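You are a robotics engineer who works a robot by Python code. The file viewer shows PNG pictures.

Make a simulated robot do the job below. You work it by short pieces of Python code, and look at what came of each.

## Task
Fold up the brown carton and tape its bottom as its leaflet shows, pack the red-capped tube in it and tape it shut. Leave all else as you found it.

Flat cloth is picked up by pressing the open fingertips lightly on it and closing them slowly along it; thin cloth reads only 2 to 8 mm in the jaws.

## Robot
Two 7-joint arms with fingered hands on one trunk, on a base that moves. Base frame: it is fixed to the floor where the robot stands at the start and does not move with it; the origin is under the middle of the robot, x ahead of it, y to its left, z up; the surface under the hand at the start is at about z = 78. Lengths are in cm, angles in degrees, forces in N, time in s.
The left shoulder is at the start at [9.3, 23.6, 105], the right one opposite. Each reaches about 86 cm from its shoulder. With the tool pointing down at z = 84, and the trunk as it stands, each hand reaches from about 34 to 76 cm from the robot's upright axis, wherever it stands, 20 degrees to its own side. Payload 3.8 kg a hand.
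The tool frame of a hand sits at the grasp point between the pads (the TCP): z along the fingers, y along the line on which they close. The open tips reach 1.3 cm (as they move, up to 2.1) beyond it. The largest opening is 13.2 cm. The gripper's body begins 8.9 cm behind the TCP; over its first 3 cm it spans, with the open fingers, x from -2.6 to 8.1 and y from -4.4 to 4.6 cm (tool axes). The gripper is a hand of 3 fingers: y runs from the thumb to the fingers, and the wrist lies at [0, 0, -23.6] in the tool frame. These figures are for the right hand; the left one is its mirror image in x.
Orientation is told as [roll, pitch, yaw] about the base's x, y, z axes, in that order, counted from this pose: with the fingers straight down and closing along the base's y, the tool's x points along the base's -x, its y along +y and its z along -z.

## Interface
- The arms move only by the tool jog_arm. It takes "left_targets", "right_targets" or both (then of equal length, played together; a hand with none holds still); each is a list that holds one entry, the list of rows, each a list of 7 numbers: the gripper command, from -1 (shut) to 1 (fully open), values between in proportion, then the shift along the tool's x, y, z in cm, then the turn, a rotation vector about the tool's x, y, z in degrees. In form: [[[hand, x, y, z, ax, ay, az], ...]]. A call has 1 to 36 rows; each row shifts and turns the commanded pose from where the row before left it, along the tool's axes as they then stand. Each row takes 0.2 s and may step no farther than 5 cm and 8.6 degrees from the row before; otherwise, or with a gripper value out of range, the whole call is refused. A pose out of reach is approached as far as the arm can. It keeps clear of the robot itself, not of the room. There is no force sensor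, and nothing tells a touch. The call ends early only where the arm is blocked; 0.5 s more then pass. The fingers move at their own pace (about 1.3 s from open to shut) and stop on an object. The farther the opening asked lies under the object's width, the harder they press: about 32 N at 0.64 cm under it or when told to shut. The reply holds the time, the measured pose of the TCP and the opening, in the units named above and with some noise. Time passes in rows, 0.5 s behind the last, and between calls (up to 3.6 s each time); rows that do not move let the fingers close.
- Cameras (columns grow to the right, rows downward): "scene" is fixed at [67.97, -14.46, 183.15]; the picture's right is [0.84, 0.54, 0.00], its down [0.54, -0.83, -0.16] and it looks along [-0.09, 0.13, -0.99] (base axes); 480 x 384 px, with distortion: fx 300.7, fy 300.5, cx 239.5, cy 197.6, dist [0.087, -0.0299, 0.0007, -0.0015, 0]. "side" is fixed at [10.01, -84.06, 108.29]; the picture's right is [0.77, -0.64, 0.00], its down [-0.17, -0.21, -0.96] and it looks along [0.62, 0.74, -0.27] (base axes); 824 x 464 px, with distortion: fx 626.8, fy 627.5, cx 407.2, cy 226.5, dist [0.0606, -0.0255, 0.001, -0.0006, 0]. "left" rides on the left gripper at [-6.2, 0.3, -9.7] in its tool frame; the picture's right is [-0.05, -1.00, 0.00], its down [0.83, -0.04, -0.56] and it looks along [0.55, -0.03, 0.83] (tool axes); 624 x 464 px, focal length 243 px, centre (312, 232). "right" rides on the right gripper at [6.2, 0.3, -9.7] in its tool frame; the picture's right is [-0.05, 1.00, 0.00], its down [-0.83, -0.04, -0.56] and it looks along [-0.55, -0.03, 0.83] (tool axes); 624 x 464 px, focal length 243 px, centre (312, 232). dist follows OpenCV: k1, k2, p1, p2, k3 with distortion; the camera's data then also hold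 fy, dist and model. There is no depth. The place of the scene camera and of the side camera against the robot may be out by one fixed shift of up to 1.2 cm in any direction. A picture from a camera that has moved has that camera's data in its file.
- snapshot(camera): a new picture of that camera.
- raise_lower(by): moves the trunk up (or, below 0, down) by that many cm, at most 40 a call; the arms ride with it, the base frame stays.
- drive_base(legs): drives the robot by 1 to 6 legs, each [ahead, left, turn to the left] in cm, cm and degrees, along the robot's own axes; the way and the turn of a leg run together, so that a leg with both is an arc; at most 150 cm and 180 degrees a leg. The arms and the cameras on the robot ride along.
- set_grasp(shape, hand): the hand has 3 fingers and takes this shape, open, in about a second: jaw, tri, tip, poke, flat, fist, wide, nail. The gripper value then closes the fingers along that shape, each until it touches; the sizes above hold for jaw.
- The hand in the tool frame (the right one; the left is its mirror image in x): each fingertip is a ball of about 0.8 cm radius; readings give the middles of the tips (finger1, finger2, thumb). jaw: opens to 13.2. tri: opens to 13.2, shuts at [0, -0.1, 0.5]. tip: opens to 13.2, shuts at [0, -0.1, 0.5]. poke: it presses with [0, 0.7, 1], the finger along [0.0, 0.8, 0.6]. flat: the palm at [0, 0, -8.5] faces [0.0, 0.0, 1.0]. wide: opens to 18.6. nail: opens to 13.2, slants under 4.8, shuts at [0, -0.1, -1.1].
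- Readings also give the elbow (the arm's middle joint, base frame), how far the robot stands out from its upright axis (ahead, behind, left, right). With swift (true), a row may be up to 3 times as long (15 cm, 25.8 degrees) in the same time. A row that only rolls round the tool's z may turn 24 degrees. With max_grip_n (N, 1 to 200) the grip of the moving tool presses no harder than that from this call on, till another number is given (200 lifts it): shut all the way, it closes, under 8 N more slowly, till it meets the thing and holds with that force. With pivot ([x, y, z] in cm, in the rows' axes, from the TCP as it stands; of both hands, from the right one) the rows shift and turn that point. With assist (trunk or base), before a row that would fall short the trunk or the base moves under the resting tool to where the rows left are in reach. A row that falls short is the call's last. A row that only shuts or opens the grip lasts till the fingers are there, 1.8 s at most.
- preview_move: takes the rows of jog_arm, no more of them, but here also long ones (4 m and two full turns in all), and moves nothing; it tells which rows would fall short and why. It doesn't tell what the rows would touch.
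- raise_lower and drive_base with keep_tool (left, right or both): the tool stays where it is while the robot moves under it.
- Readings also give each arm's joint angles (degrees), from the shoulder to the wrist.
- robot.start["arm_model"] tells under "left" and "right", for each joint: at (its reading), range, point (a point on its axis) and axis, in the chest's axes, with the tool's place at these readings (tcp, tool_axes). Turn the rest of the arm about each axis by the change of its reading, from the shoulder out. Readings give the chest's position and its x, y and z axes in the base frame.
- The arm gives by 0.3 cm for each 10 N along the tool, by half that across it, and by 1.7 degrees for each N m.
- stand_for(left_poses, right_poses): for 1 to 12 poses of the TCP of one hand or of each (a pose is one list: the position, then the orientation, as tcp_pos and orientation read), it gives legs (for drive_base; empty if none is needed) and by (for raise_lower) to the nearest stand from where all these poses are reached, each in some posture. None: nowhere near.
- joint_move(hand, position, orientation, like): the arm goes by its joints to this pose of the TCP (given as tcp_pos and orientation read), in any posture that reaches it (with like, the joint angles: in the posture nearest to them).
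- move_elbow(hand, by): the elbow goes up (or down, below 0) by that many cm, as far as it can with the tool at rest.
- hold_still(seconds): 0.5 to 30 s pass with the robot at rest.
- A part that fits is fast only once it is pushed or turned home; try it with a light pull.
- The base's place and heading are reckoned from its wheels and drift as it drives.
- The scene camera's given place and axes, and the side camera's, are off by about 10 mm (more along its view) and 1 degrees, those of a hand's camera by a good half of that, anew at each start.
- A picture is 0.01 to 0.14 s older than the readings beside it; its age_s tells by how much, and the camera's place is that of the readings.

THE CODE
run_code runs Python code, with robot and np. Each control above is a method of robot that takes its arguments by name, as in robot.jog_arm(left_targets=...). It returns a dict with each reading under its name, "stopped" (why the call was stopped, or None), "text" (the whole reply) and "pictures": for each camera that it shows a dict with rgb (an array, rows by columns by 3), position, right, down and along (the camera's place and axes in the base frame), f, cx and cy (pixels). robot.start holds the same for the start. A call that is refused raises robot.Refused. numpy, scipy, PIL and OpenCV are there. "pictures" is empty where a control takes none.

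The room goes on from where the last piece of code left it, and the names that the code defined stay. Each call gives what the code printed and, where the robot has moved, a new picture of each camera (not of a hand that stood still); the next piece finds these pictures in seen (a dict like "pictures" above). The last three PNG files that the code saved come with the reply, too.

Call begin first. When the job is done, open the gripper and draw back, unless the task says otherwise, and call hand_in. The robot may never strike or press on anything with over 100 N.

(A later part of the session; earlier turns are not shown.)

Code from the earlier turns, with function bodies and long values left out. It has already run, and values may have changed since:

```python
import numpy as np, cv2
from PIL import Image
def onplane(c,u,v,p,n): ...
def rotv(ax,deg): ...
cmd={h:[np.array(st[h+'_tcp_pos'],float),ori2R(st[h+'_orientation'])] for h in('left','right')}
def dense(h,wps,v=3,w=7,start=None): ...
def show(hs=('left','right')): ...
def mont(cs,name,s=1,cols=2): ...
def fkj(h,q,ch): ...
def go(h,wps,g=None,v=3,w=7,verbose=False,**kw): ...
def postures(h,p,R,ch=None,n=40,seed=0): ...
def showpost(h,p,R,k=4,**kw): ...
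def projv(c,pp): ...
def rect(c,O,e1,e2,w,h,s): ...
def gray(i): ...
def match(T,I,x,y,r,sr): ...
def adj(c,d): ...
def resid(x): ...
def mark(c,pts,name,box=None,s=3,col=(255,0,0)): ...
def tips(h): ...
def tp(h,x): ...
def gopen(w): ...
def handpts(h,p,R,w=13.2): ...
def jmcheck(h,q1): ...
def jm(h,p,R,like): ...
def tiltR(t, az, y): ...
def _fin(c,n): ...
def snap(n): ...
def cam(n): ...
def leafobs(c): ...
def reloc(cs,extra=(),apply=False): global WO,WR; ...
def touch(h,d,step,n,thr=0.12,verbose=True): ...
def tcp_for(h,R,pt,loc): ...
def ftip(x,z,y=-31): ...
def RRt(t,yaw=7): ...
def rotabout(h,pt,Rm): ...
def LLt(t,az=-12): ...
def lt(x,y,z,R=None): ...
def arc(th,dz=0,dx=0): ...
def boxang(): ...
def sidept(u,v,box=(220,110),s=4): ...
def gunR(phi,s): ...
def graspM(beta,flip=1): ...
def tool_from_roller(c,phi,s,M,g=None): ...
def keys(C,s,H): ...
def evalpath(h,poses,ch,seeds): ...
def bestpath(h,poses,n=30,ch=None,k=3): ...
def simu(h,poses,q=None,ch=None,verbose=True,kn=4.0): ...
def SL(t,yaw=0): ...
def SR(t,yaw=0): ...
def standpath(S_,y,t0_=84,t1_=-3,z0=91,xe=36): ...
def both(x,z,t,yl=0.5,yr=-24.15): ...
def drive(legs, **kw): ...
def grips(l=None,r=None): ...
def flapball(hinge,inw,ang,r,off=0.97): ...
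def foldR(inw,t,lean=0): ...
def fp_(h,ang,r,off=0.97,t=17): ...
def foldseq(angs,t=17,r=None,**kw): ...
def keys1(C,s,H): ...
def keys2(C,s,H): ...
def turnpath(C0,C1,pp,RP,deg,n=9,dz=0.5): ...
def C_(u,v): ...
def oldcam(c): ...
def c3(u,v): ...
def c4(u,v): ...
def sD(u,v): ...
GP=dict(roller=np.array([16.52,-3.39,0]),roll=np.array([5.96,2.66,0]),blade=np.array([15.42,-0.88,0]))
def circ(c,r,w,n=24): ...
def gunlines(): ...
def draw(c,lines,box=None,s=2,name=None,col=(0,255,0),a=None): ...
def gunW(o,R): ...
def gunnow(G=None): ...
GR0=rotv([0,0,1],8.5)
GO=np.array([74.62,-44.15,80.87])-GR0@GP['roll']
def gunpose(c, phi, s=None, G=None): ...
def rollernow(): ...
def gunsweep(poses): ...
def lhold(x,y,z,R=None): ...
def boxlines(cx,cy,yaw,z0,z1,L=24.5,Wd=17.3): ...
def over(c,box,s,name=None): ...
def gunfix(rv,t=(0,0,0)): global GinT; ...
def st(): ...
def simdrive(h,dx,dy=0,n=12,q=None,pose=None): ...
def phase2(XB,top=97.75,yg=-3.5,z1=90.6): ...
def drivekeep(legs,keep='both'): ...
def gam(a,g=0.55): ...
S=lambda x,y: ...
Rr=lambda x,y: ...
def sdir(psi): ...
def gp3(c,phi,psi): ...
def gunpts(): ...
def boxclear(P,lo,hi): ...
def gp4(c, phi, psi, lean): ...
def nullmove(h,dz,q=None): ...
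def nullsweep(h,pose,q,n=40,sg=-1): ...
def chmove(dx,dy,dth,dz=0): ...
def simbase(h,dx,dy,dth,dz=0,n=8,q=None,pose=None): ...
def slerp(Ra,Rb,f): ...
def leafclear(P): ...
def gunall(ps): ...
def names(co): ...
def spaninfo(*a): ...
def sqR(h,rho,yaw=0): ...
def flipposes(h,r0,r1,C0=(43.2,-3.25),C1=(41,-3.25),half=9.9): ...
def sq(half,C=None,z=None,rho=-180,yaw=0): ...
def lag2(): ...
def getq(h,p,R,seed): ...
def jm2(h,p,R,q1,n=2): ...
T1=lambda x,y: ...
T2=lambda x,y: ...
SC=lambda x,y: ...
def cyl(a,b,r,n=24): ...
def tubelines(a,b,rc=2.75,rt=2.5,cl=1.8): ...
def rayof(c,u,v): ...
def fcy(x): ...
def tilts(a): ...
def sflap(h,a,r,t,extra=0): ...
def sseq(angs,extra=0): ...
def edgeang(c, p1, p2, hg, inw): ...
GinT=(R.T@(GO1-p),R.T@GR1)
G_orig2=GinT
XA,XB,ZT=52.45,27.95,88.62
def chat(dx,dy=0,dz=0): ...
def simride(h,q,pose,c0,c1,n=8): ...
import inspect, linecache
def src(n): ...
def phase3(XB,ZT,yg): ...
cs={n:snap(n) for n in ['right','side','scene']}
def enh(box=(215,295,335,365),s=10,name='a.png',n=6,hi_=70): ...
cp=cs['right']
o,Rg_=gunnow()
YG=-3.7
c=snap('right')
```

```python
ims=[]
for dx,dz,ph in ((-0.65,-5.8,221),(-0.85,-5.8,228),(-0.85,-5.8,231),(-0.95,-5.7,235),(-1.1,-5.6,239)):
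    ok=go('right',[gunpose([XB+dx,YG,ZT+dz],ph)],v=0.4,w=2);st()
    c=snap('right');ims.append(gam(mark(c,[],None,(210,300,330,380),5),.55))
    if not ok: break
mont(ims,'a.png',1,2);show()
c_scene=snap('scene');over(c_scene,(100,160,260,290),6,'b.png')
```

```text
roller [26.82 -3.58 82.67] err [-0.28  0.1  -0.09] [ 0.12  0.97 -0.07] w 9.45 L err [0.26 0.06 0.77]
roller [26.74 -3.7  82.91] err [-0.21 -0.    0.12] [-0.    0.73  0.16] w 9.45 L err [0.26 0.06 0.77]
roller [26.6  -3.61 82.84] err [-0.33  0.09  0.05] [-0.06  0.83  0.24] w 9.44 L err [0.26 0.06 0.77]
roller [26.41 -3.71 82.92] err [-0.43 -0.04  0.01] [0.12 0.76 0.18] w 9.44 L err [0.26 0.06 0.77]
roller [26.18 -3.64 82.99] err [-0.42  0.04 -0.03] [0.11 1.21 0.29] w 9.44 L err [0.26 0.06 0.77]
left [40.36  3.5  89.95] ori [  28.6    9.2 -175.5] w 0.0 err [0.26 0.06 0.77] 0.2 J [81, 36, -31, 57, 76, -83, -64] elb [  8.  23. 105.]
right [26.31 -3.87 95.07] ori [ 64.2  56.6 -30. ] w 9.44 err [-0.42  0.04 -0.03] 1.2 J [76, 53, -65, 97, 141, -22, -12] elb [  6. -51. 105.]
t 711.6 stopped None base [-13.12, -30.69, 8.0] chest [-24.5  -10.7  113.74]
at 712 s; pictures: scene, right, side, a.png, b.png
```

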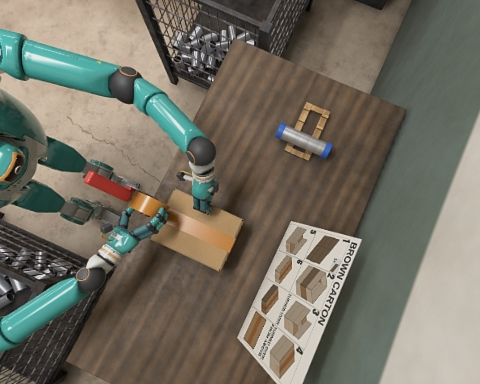

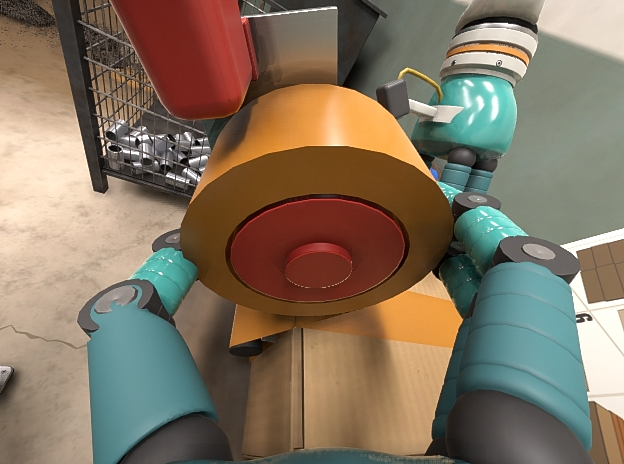

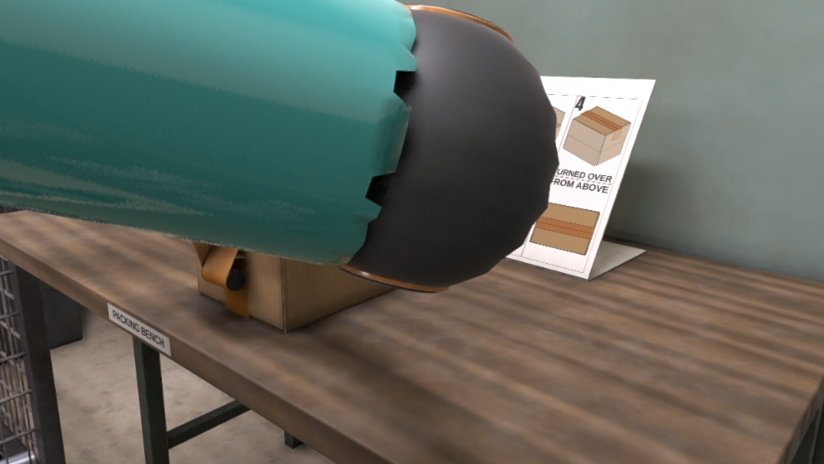

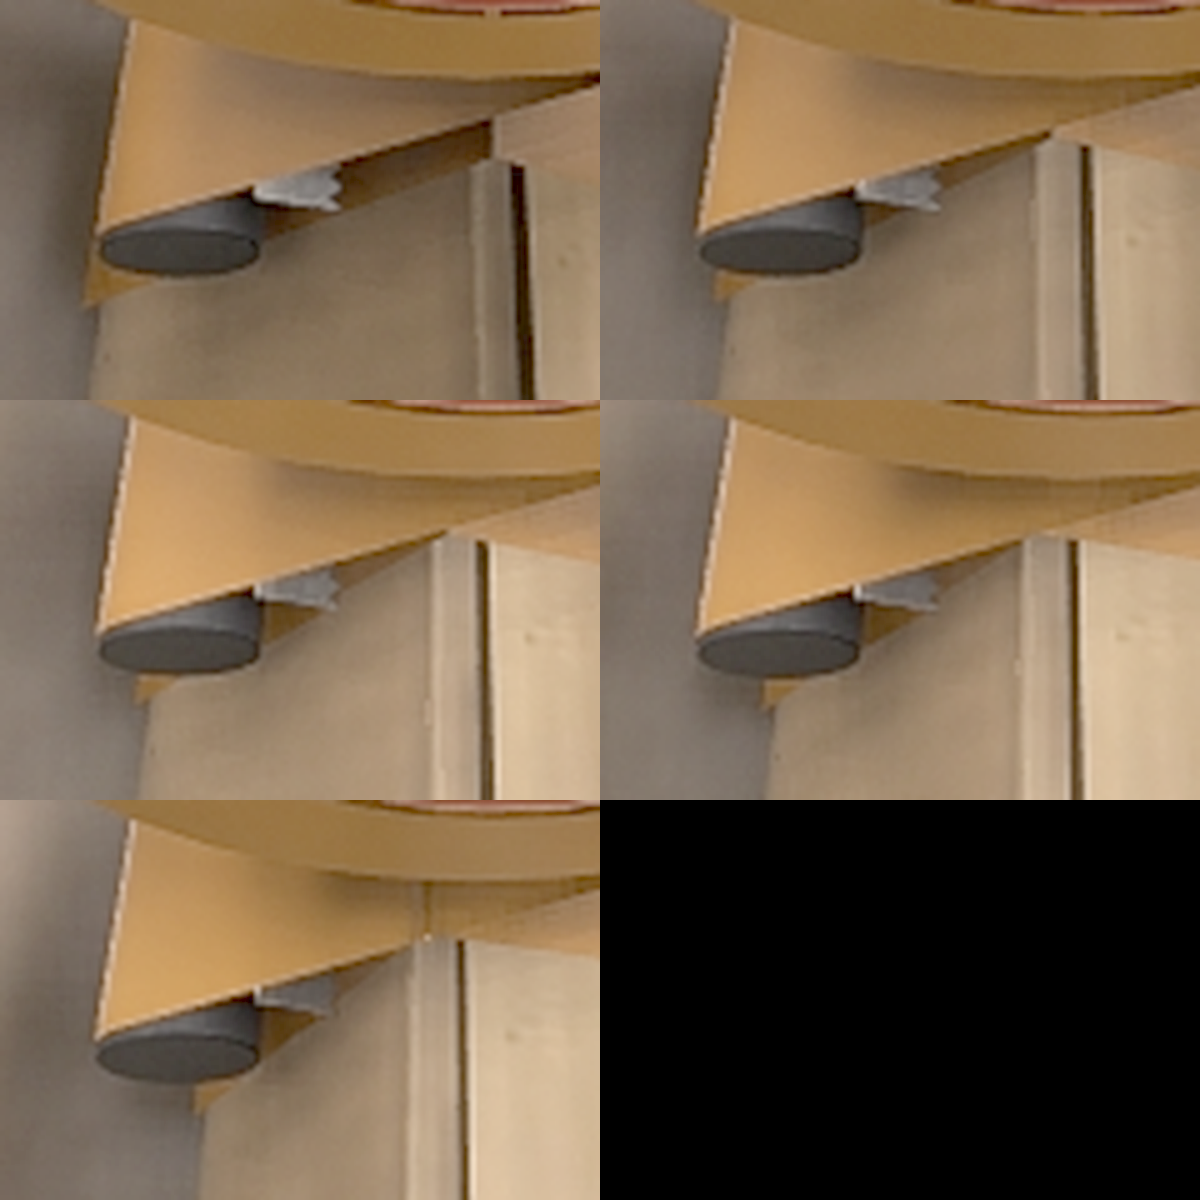

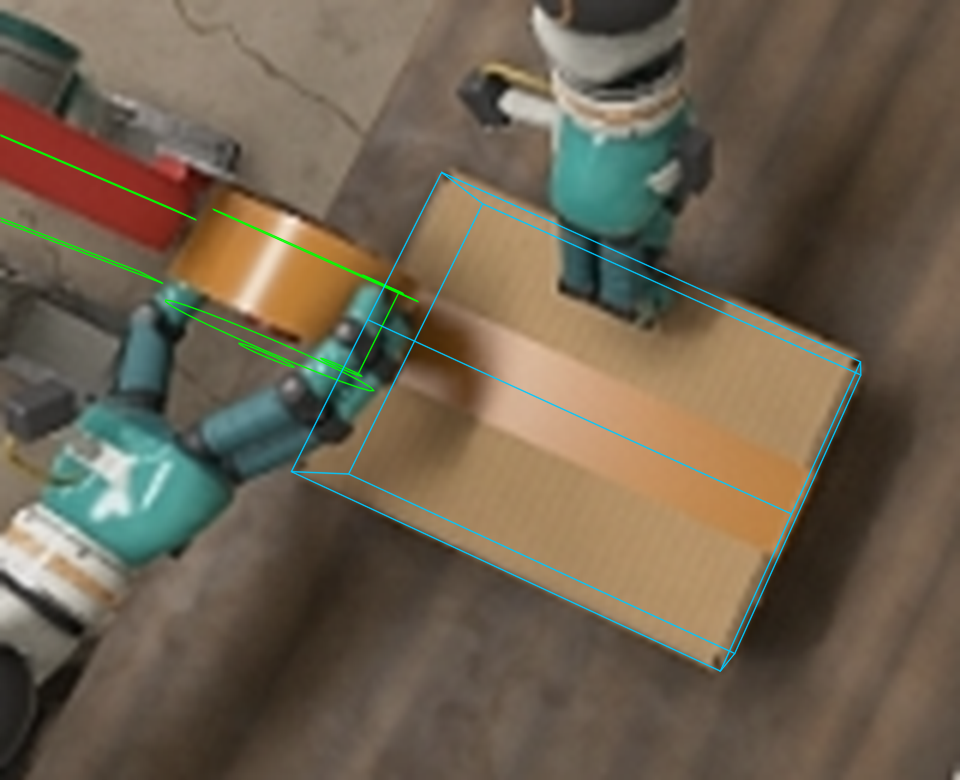

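```python
go('right',[gunpose([XB-3.45,YG,ZT-5.5],238)],v=0.4,w=2);st()
enh(hi_=85)
c_side=snap('side');Image.fromarray(gam(mark(c_side,[],None,(170,220,300,340),7),.7)).save('b.png')
```

```text
roller [24.27 -3.67 83.1 ] err [-0.19  0.02 -0.02] [0.06 0.17 0.09] w 9.44 L err [0.27 0.06 0.77]
at 713 s; pictures: scene, right, side, a.png, b.png
```

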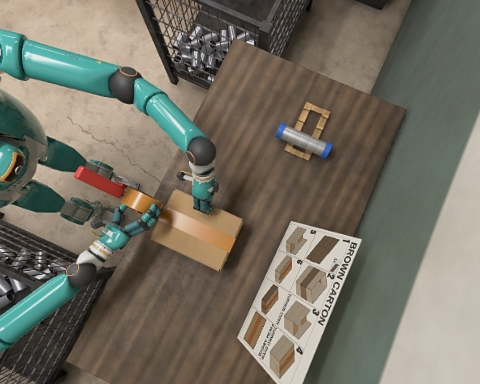

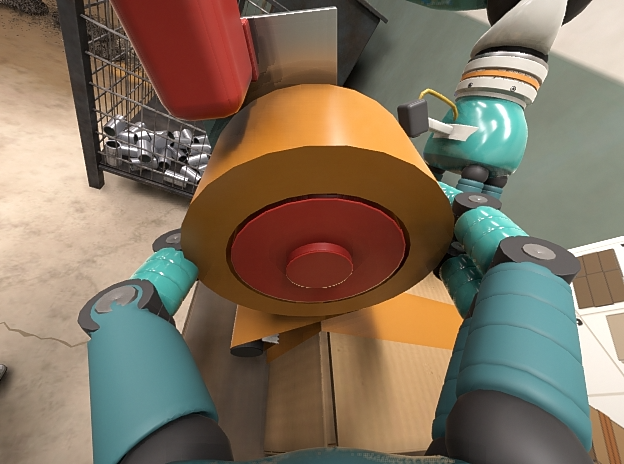

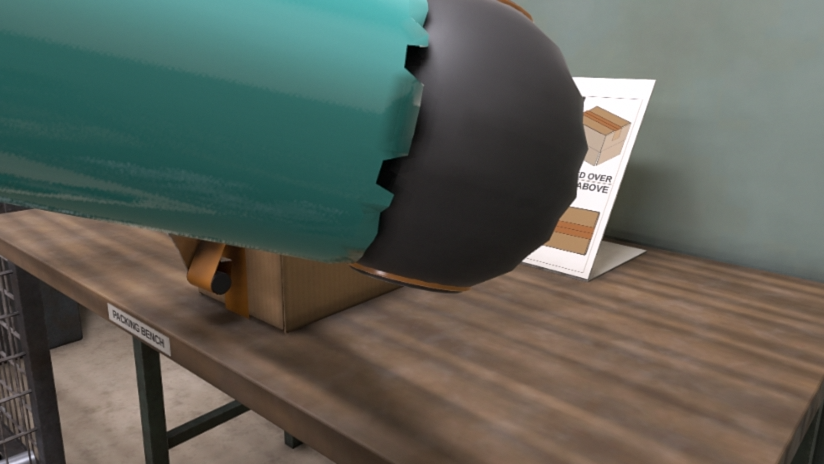

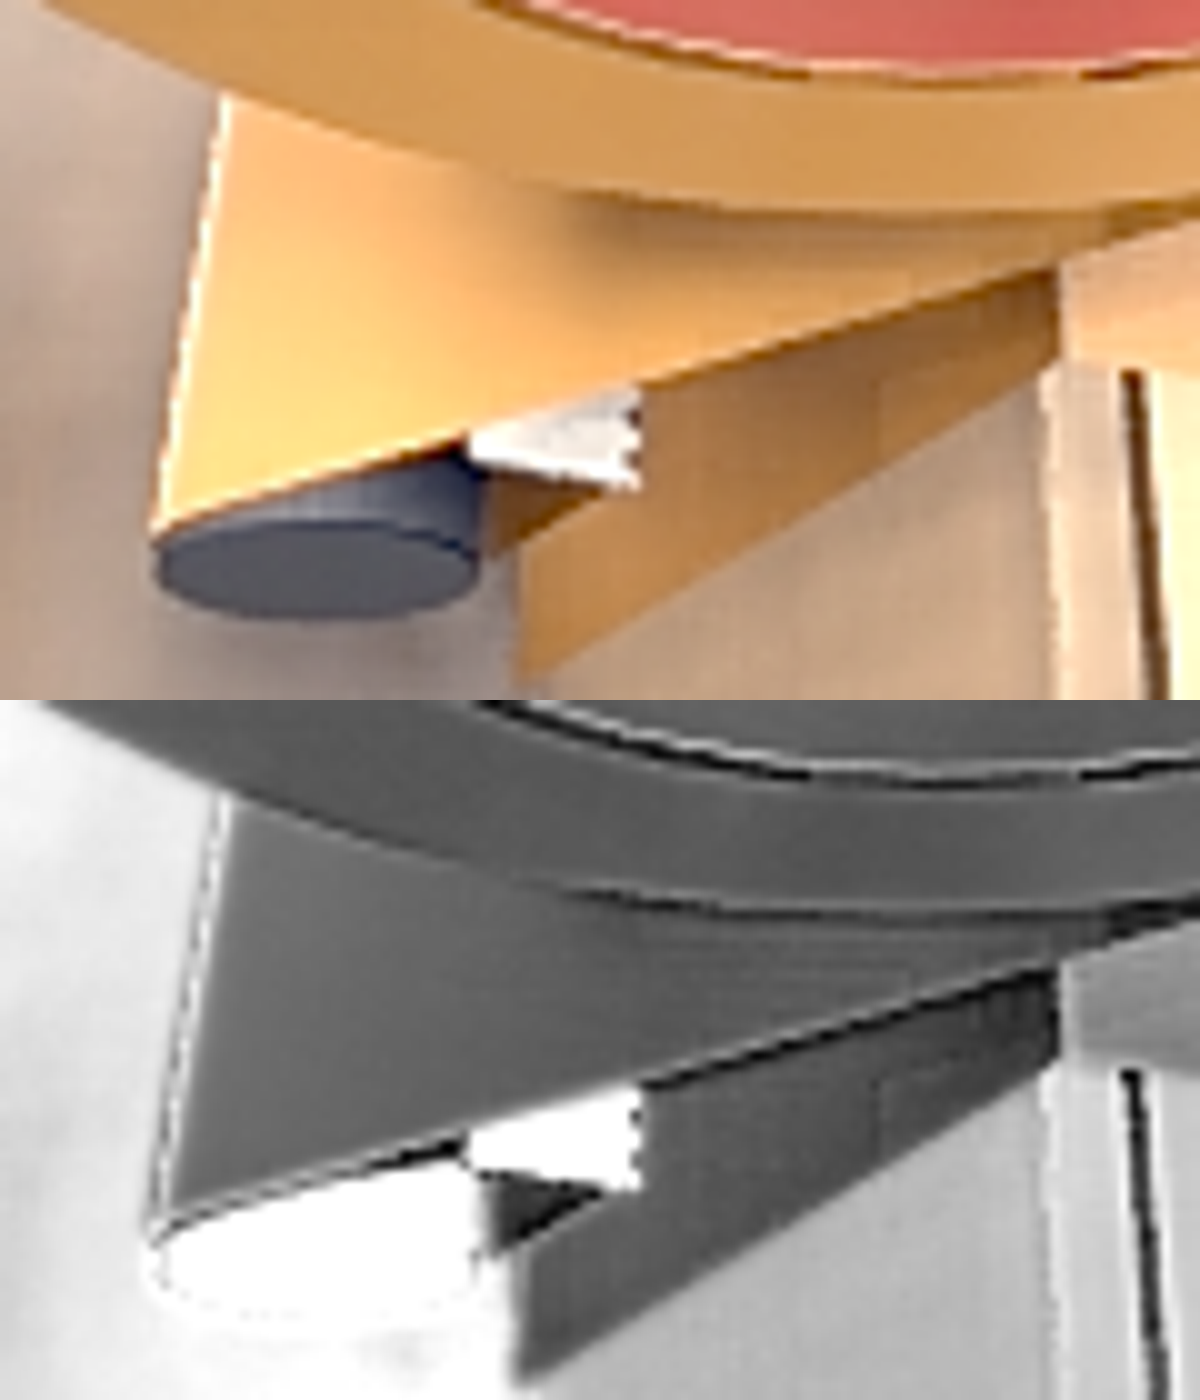

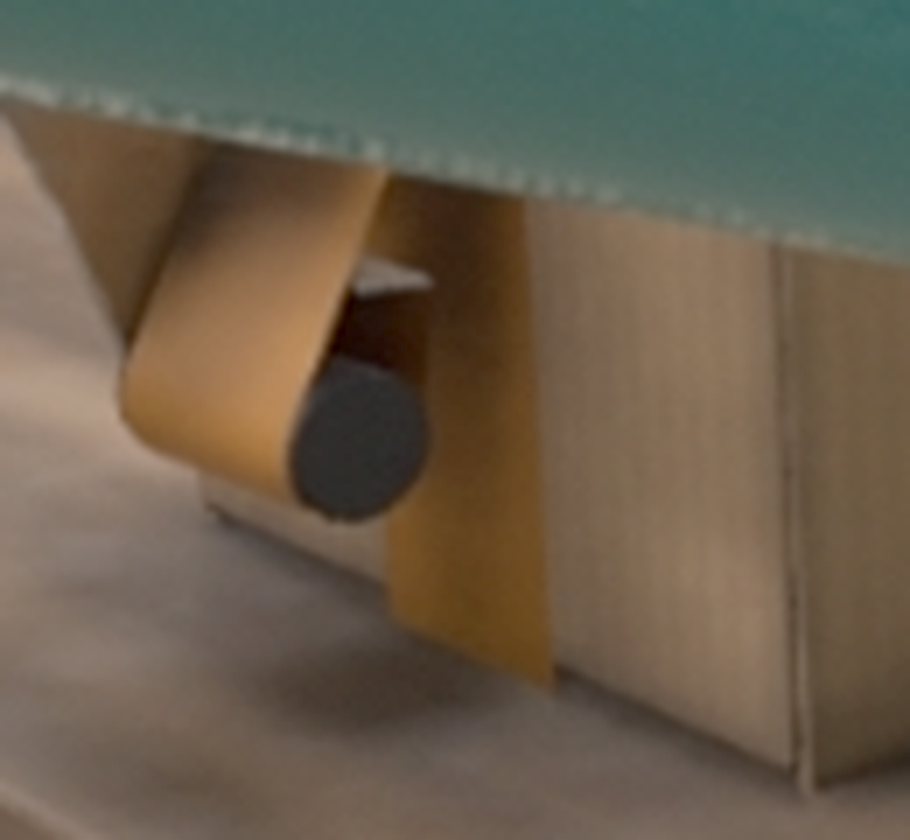

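```python
p,R=cmd['left']
go('left',[(p+[0,0,2],R),(p+[-4,10,12],R)],v=1.5,verbose=True)
wC=[gp3([22.5,-3.7,85.5],236,0),gp3([22.5,-6,97],240,0),gp3([32,-20,104],262,0)]
ps=dense('right',wC,2.5,5);P=gunall(ps);print('box',boxclear(P,np.array([XB,-11.8,78]),np.array([XA,5.2,ZT])),P.min(0))
go('right',wC,v=2,w=5,verbose=True);st();show()
cs={n:snap(n) for n in ['side','right','scene','left']}
mark(cs['side'],[],'a.png',(170,150,460,350),4);mark(cs['scene'],[],'b.png',(130,170,280,300),6)
```

```text
sim left maxerr 0.01 min elbow z 105 min wrist z 111 end elbow [  6.  31. 109.] qend [ 82.  52. -25.  69.  86. -96. -61.] margins [ 88.  60. 116.  57.  78.  19. 110.]
box 2.833292531057552 [  8.8  -22.7   83.09]
sim right maxerr 0.00 min elbow z 107 min wrist z 102 end elbow [  8. -52. 116.] qend [ 95.  61. -56.  62. 153. -69.  12.] margins [ 75.  77.  76.  30.  11.  46. 160.]
roller [ 31.92 -20.09 103.93] err [-0.04 -0.08 -0.09] [0.08 0.24 0.33] w 9.45 L err [0.3  0.06 0.04]
left [ 36.4   13.5  101.22] ori [  28.4    9.  -175.6] w 0.0 err [0.3  0.06 0.04] 0.3 J [82, 51, -23, 67, 84, -97, -62] elb [  6.  31. 109.]
right [ 36.57 -20.29 115.08] ori [ 25.9  72.2 -65. ] w 9.45 err [-0.04 -0.08 -0.09] 0.4 J [90, 58, -44, 62, 144, -72, 16] elb [  8. -52. 114.]
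t 721.7 stopped None base [-13.12, -30.69, 8.0] chest [-24.45 -10.6  113.62]
at 724 s; pictures: scene, right, left, side, a.png, b.png
```

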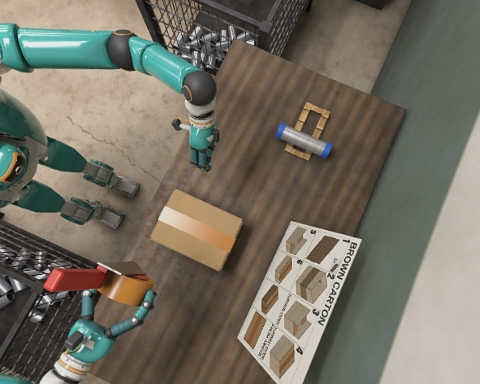

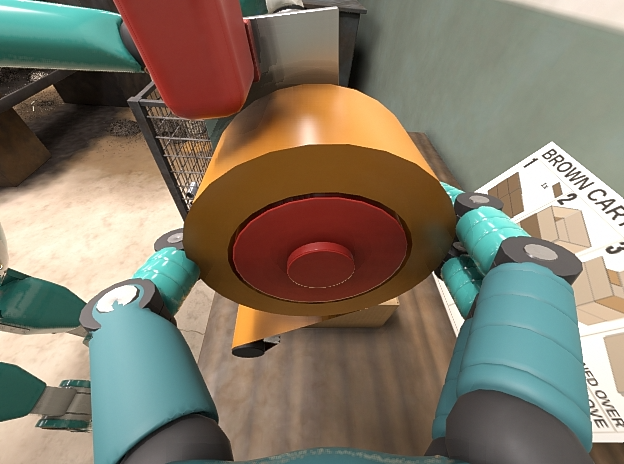

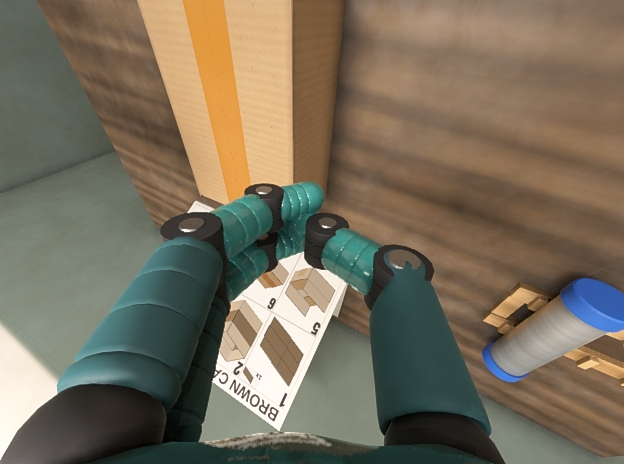

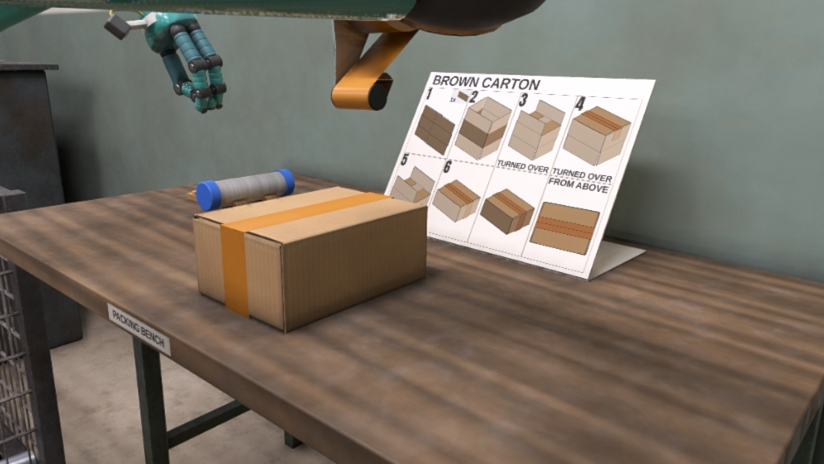

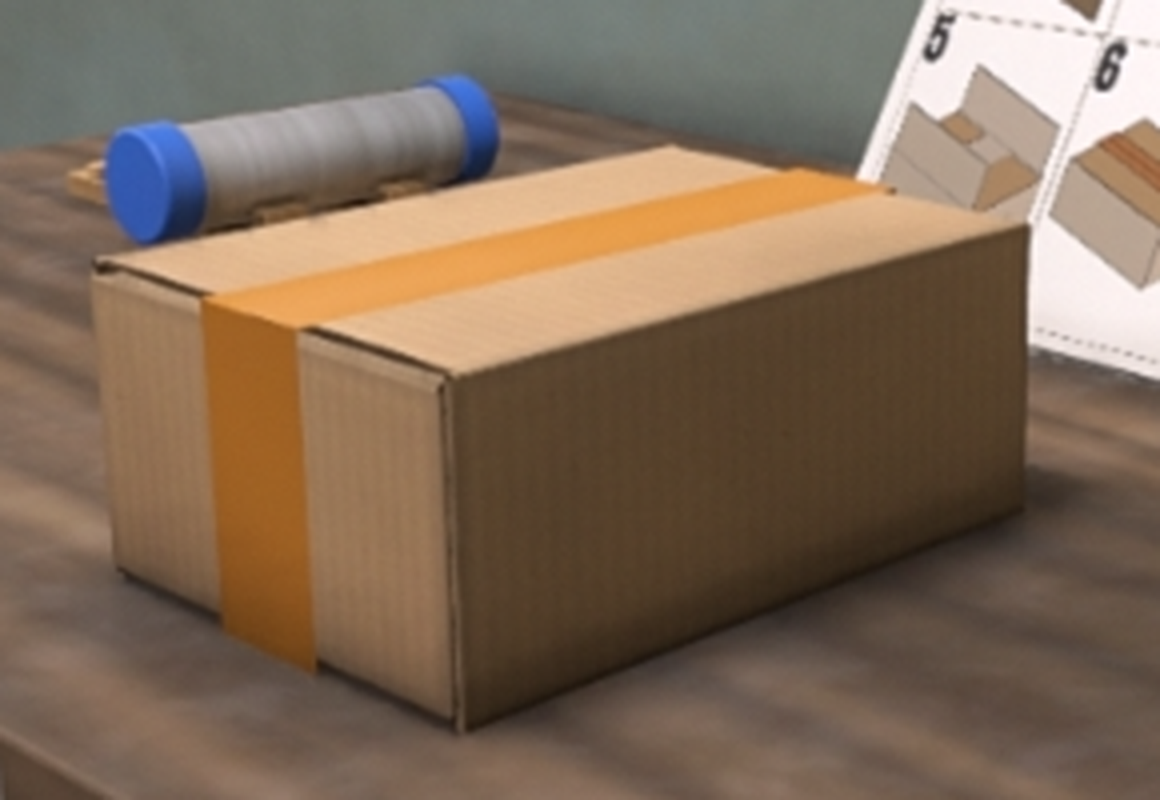

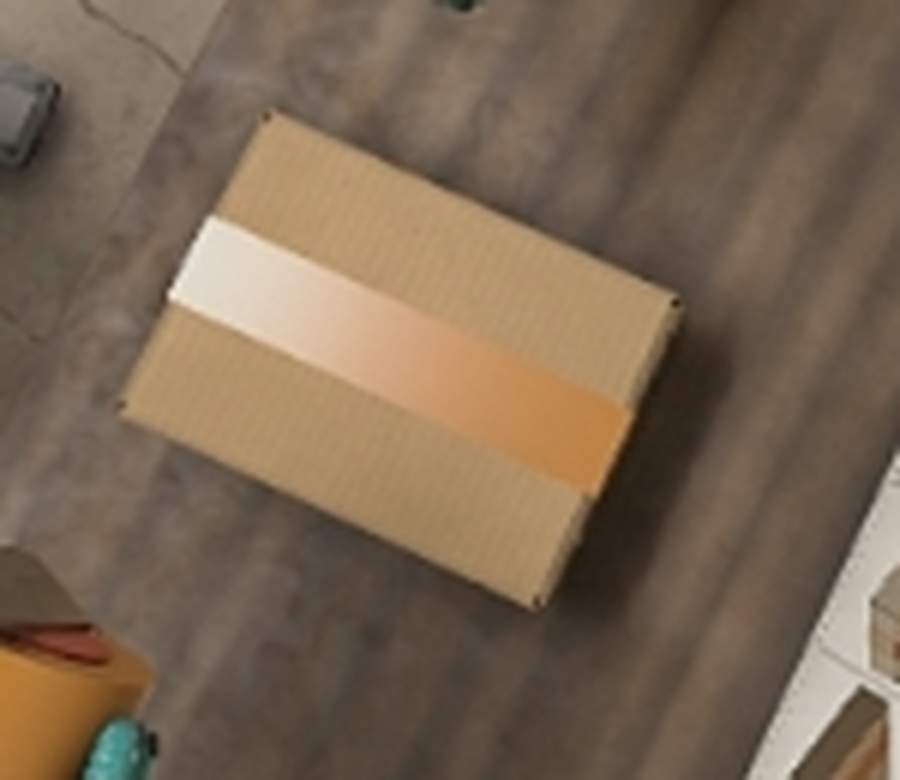

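```python
go('left',[(np.array([22,22,108]),SL(15))],v=3,verbose=True)
drive([[26,0,0]]);show()
cs={n:snap(n) for n in ['right','left']}
reloc([cs['left'],cs['right']])
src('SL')
for yaw in (-60,-90,60,90):
    Rv_=rotv([0,0,1],yaw)@SL(0)
    o=simu('left',dense('left',[(np.array([58,10,99]),Rv_)]))
```

```text
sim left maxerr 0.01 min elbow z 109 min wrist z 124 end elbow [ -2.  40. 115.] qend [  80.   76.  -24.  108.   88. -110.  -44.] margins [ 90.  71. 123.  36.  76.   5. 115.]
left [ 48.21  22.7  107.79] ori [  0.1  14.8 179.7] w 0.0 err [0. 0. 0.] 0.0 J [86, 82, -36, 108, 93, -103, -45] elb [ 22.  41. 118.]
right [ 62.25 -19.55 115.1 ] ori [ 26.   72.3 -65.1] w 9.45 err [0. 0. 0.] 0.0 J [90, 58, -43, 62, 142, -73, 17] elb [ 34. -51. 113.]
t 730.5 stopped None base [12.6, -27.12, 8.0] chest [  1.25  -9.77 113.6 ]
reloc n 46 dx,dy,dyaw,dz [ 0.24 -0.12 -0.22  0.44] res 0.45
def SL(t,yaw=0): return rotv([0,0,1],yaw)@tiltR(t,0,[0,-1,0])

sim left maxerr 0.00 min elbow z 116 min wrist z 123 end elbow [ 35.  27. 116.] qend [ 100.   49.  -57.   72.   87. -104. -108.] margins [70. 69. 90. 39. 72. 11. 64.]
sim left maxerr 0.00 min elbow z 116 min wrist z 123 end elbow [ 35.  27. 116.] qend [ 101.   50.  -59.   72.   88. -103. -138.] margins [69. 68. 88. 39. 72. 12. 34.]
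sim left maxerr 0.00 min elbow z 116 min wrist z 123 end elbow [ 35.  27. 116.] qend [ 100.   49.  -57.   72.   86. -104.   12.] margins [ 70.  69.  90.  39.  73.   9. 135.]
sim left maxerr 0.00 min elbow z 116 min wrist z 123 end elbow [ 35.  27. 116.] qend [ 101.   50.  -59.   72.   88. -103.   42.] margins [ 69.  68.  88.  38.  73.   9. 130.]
at 732 s; pictures: scene, right, left, side
```

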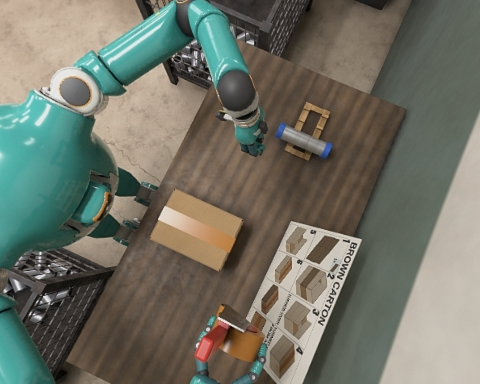

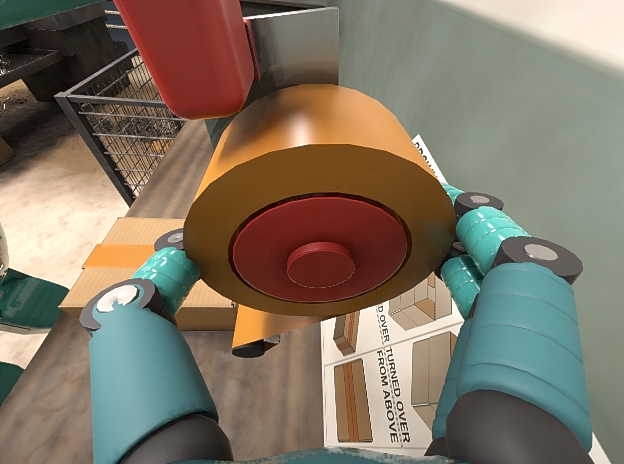

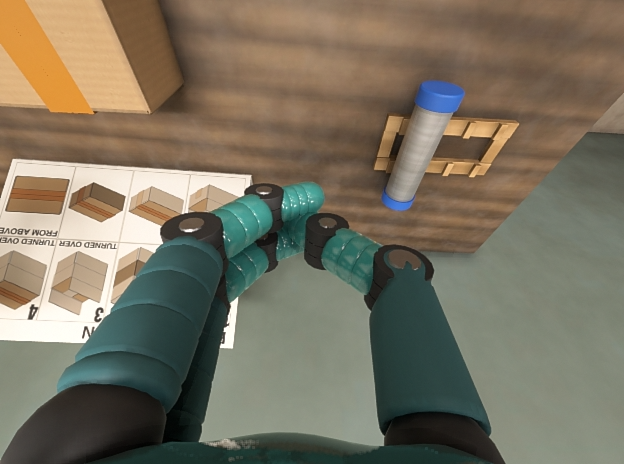

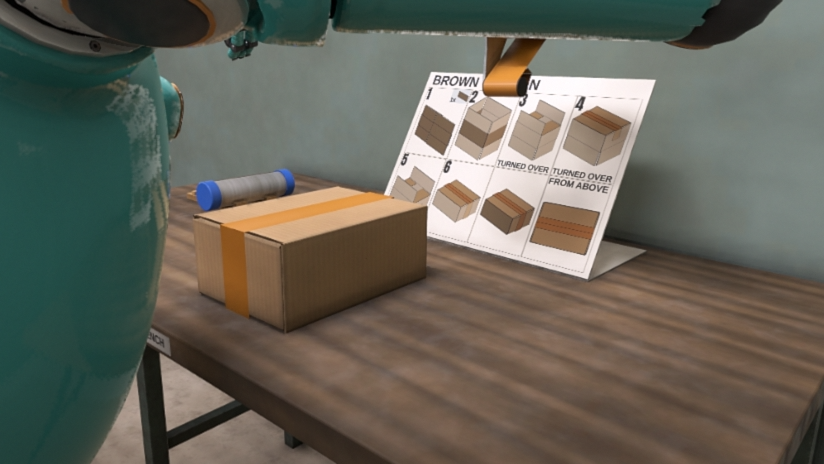

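```python
Rv_=rotv([0,0,1],-90)@SL(0)
go('left',[(np.array([56,12,103]),Rv_),(np.array([62,0,97]),Rv_)],v=3,verbose=True);show(['left'])
c=snap('left');Image.fromarray(gam(mark(c,[],None,(0,0,624,464),2),.75)).save('a.png')
```

```text
sim left maxerr 0.00 min elbow z 117 min wrist z 121 end elbow [ 37.  16. 117.] qend [ 108.   31.  -65.   49.   86.  -98. -141.] margins [62. 54. 82. 39. 72.  8. 31.]
left [62.17  0.29 97.1 ] ori [ 0.2 -0.1 90.1] w 0.0 err [0.17 0.29 0.1 ] 0.3 J [108, 32, -66, 50, 87, -98, -140] elb [ 37.  17. 117.]
t 737.8 stopped None base [12.61, -27.12, 8.0] chest [  1.31  -9.72 113.49]
at 739 s; pictures: scene, left, side, a.png
```

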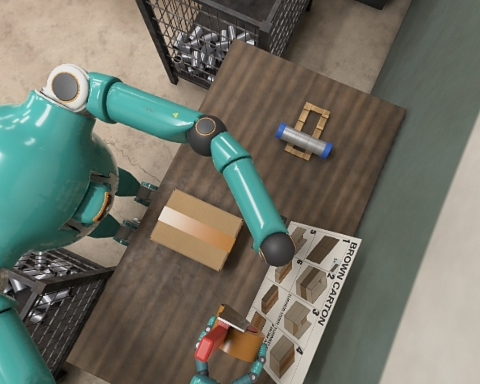

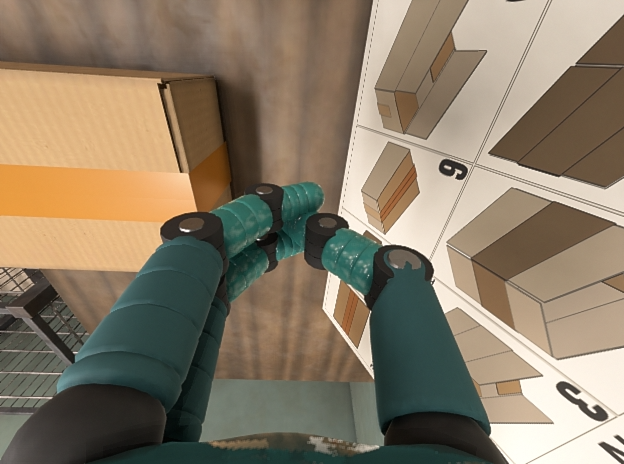

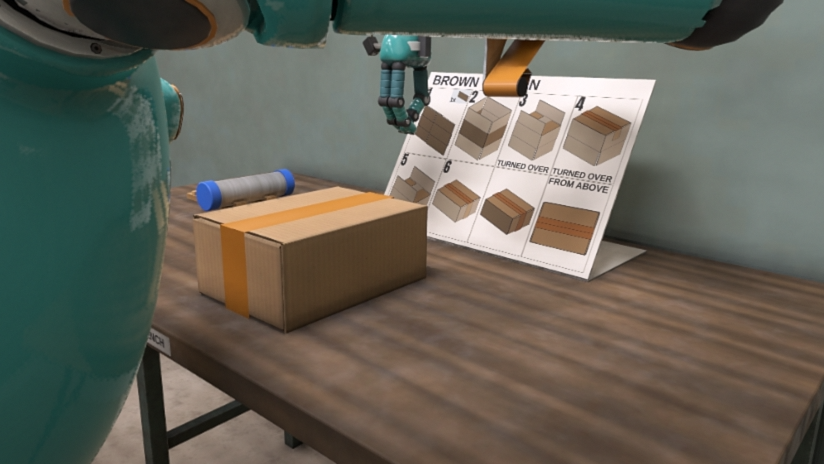

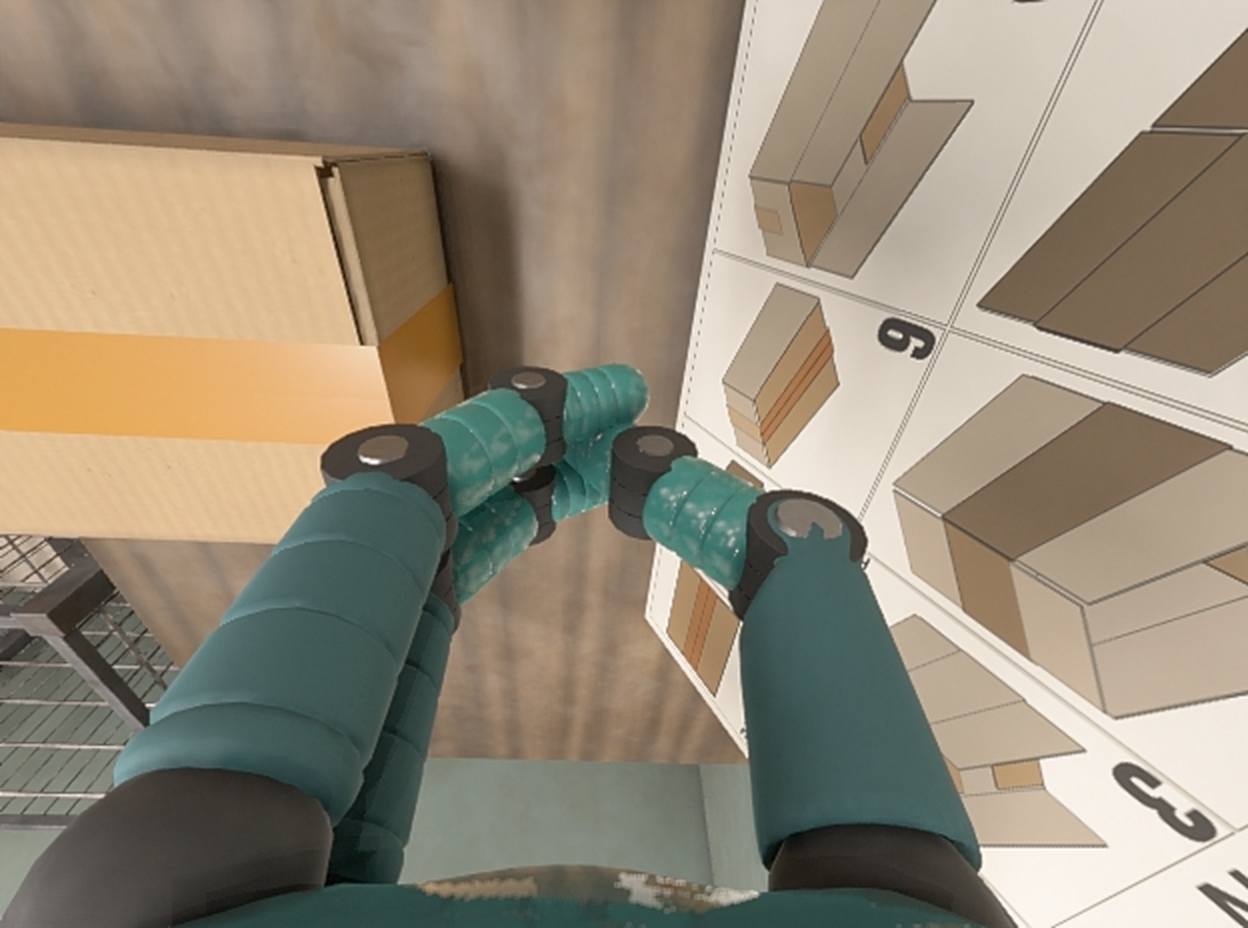

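```python
go('left',[(np.array([56,12,104]),Rv_),(np.array([46,23,106]),SL(15))],v=3,verbose=True)
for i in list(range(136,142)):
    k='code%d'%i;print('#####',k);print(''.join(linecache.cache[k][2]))
print(GO,GR0,GinT,G_orig2)
cs={n:snap(n) for n in ['side','right','scene','left']}
reloc([cs['left'],cs['right']])
over(cs['side'],(420,0,600,140),6,'a.png');over(cs['right'],(100,0,500,400),2.5,'b.png')
```

```text
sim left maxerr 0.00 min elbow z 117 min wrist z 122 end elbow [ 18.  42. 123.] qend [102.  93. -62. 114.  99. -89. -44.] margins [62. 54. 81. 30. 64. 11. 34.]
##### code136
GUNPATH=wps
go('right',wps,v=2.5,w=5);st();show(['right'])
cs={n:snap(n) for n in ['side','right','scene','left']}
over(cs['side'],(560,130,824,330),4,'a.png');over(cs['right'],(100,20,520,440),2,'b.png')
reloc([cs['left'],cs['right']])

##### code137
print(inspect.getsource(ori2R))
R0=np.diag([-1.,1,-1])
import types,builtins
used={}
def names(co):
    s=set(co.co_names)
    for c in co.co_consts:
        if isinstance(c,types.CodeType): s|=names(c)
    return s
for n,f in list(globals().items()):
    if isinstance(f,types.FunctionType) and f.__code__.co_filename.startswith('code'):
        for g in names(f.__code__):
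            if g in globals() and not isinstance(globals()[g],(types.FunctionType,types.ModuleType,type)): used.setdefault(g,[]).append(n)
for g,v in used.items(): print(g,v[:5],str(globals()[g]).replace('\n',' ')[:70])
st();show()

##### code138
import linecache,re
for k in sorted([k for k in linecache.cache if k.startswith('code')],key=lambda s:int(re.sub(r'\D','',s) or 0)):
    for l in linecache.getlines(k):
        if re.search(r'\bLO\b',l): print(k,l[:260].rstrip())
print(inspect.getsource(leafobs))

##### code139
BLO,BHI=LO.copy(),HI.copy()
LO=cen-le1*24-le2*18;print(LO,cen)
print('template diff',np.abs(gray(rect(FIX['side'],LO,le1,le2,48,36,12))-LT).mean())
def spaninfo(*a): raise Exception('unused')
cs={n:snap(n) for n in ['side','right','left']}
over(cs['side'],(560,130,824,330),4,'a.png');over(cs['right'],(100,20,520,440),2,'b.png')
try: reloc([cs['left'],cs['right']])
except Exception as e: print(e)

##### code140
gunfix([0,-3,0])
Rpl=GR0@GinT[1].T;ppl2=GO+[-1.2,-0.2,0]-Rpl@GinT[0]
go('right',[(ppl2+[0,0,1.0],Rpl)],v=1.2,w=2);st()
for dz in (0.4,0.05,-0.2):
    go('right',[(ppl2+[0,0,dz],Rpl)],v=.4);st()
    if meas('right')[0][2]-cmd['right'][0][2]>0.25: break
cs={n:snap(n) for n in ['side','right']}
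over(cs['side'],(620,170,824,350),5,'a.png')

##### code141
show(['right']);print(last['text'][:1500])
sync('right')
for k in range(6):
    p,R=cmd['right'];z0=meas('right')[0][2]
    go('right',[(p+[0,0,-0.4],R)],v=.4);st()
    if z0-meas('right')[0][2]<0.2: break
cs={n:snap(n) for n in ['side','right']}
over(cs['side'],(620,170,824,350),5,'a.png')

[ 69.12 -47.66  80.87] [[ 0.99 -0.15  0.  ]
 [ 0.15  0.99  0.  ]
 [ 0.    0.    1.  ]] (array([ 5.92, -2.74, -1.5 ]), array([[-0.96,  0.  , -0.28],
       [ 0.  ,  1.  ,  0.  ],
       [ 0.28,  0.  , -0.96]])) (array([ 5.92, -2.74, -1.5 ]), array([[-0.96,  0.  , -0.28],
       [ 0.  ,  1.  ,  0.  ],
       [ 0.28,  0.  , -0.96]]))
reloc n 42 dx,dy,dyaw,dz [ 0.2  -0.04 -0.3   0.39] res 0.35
at 747 s; pictures: scene, left, side, a.png, b.png
```

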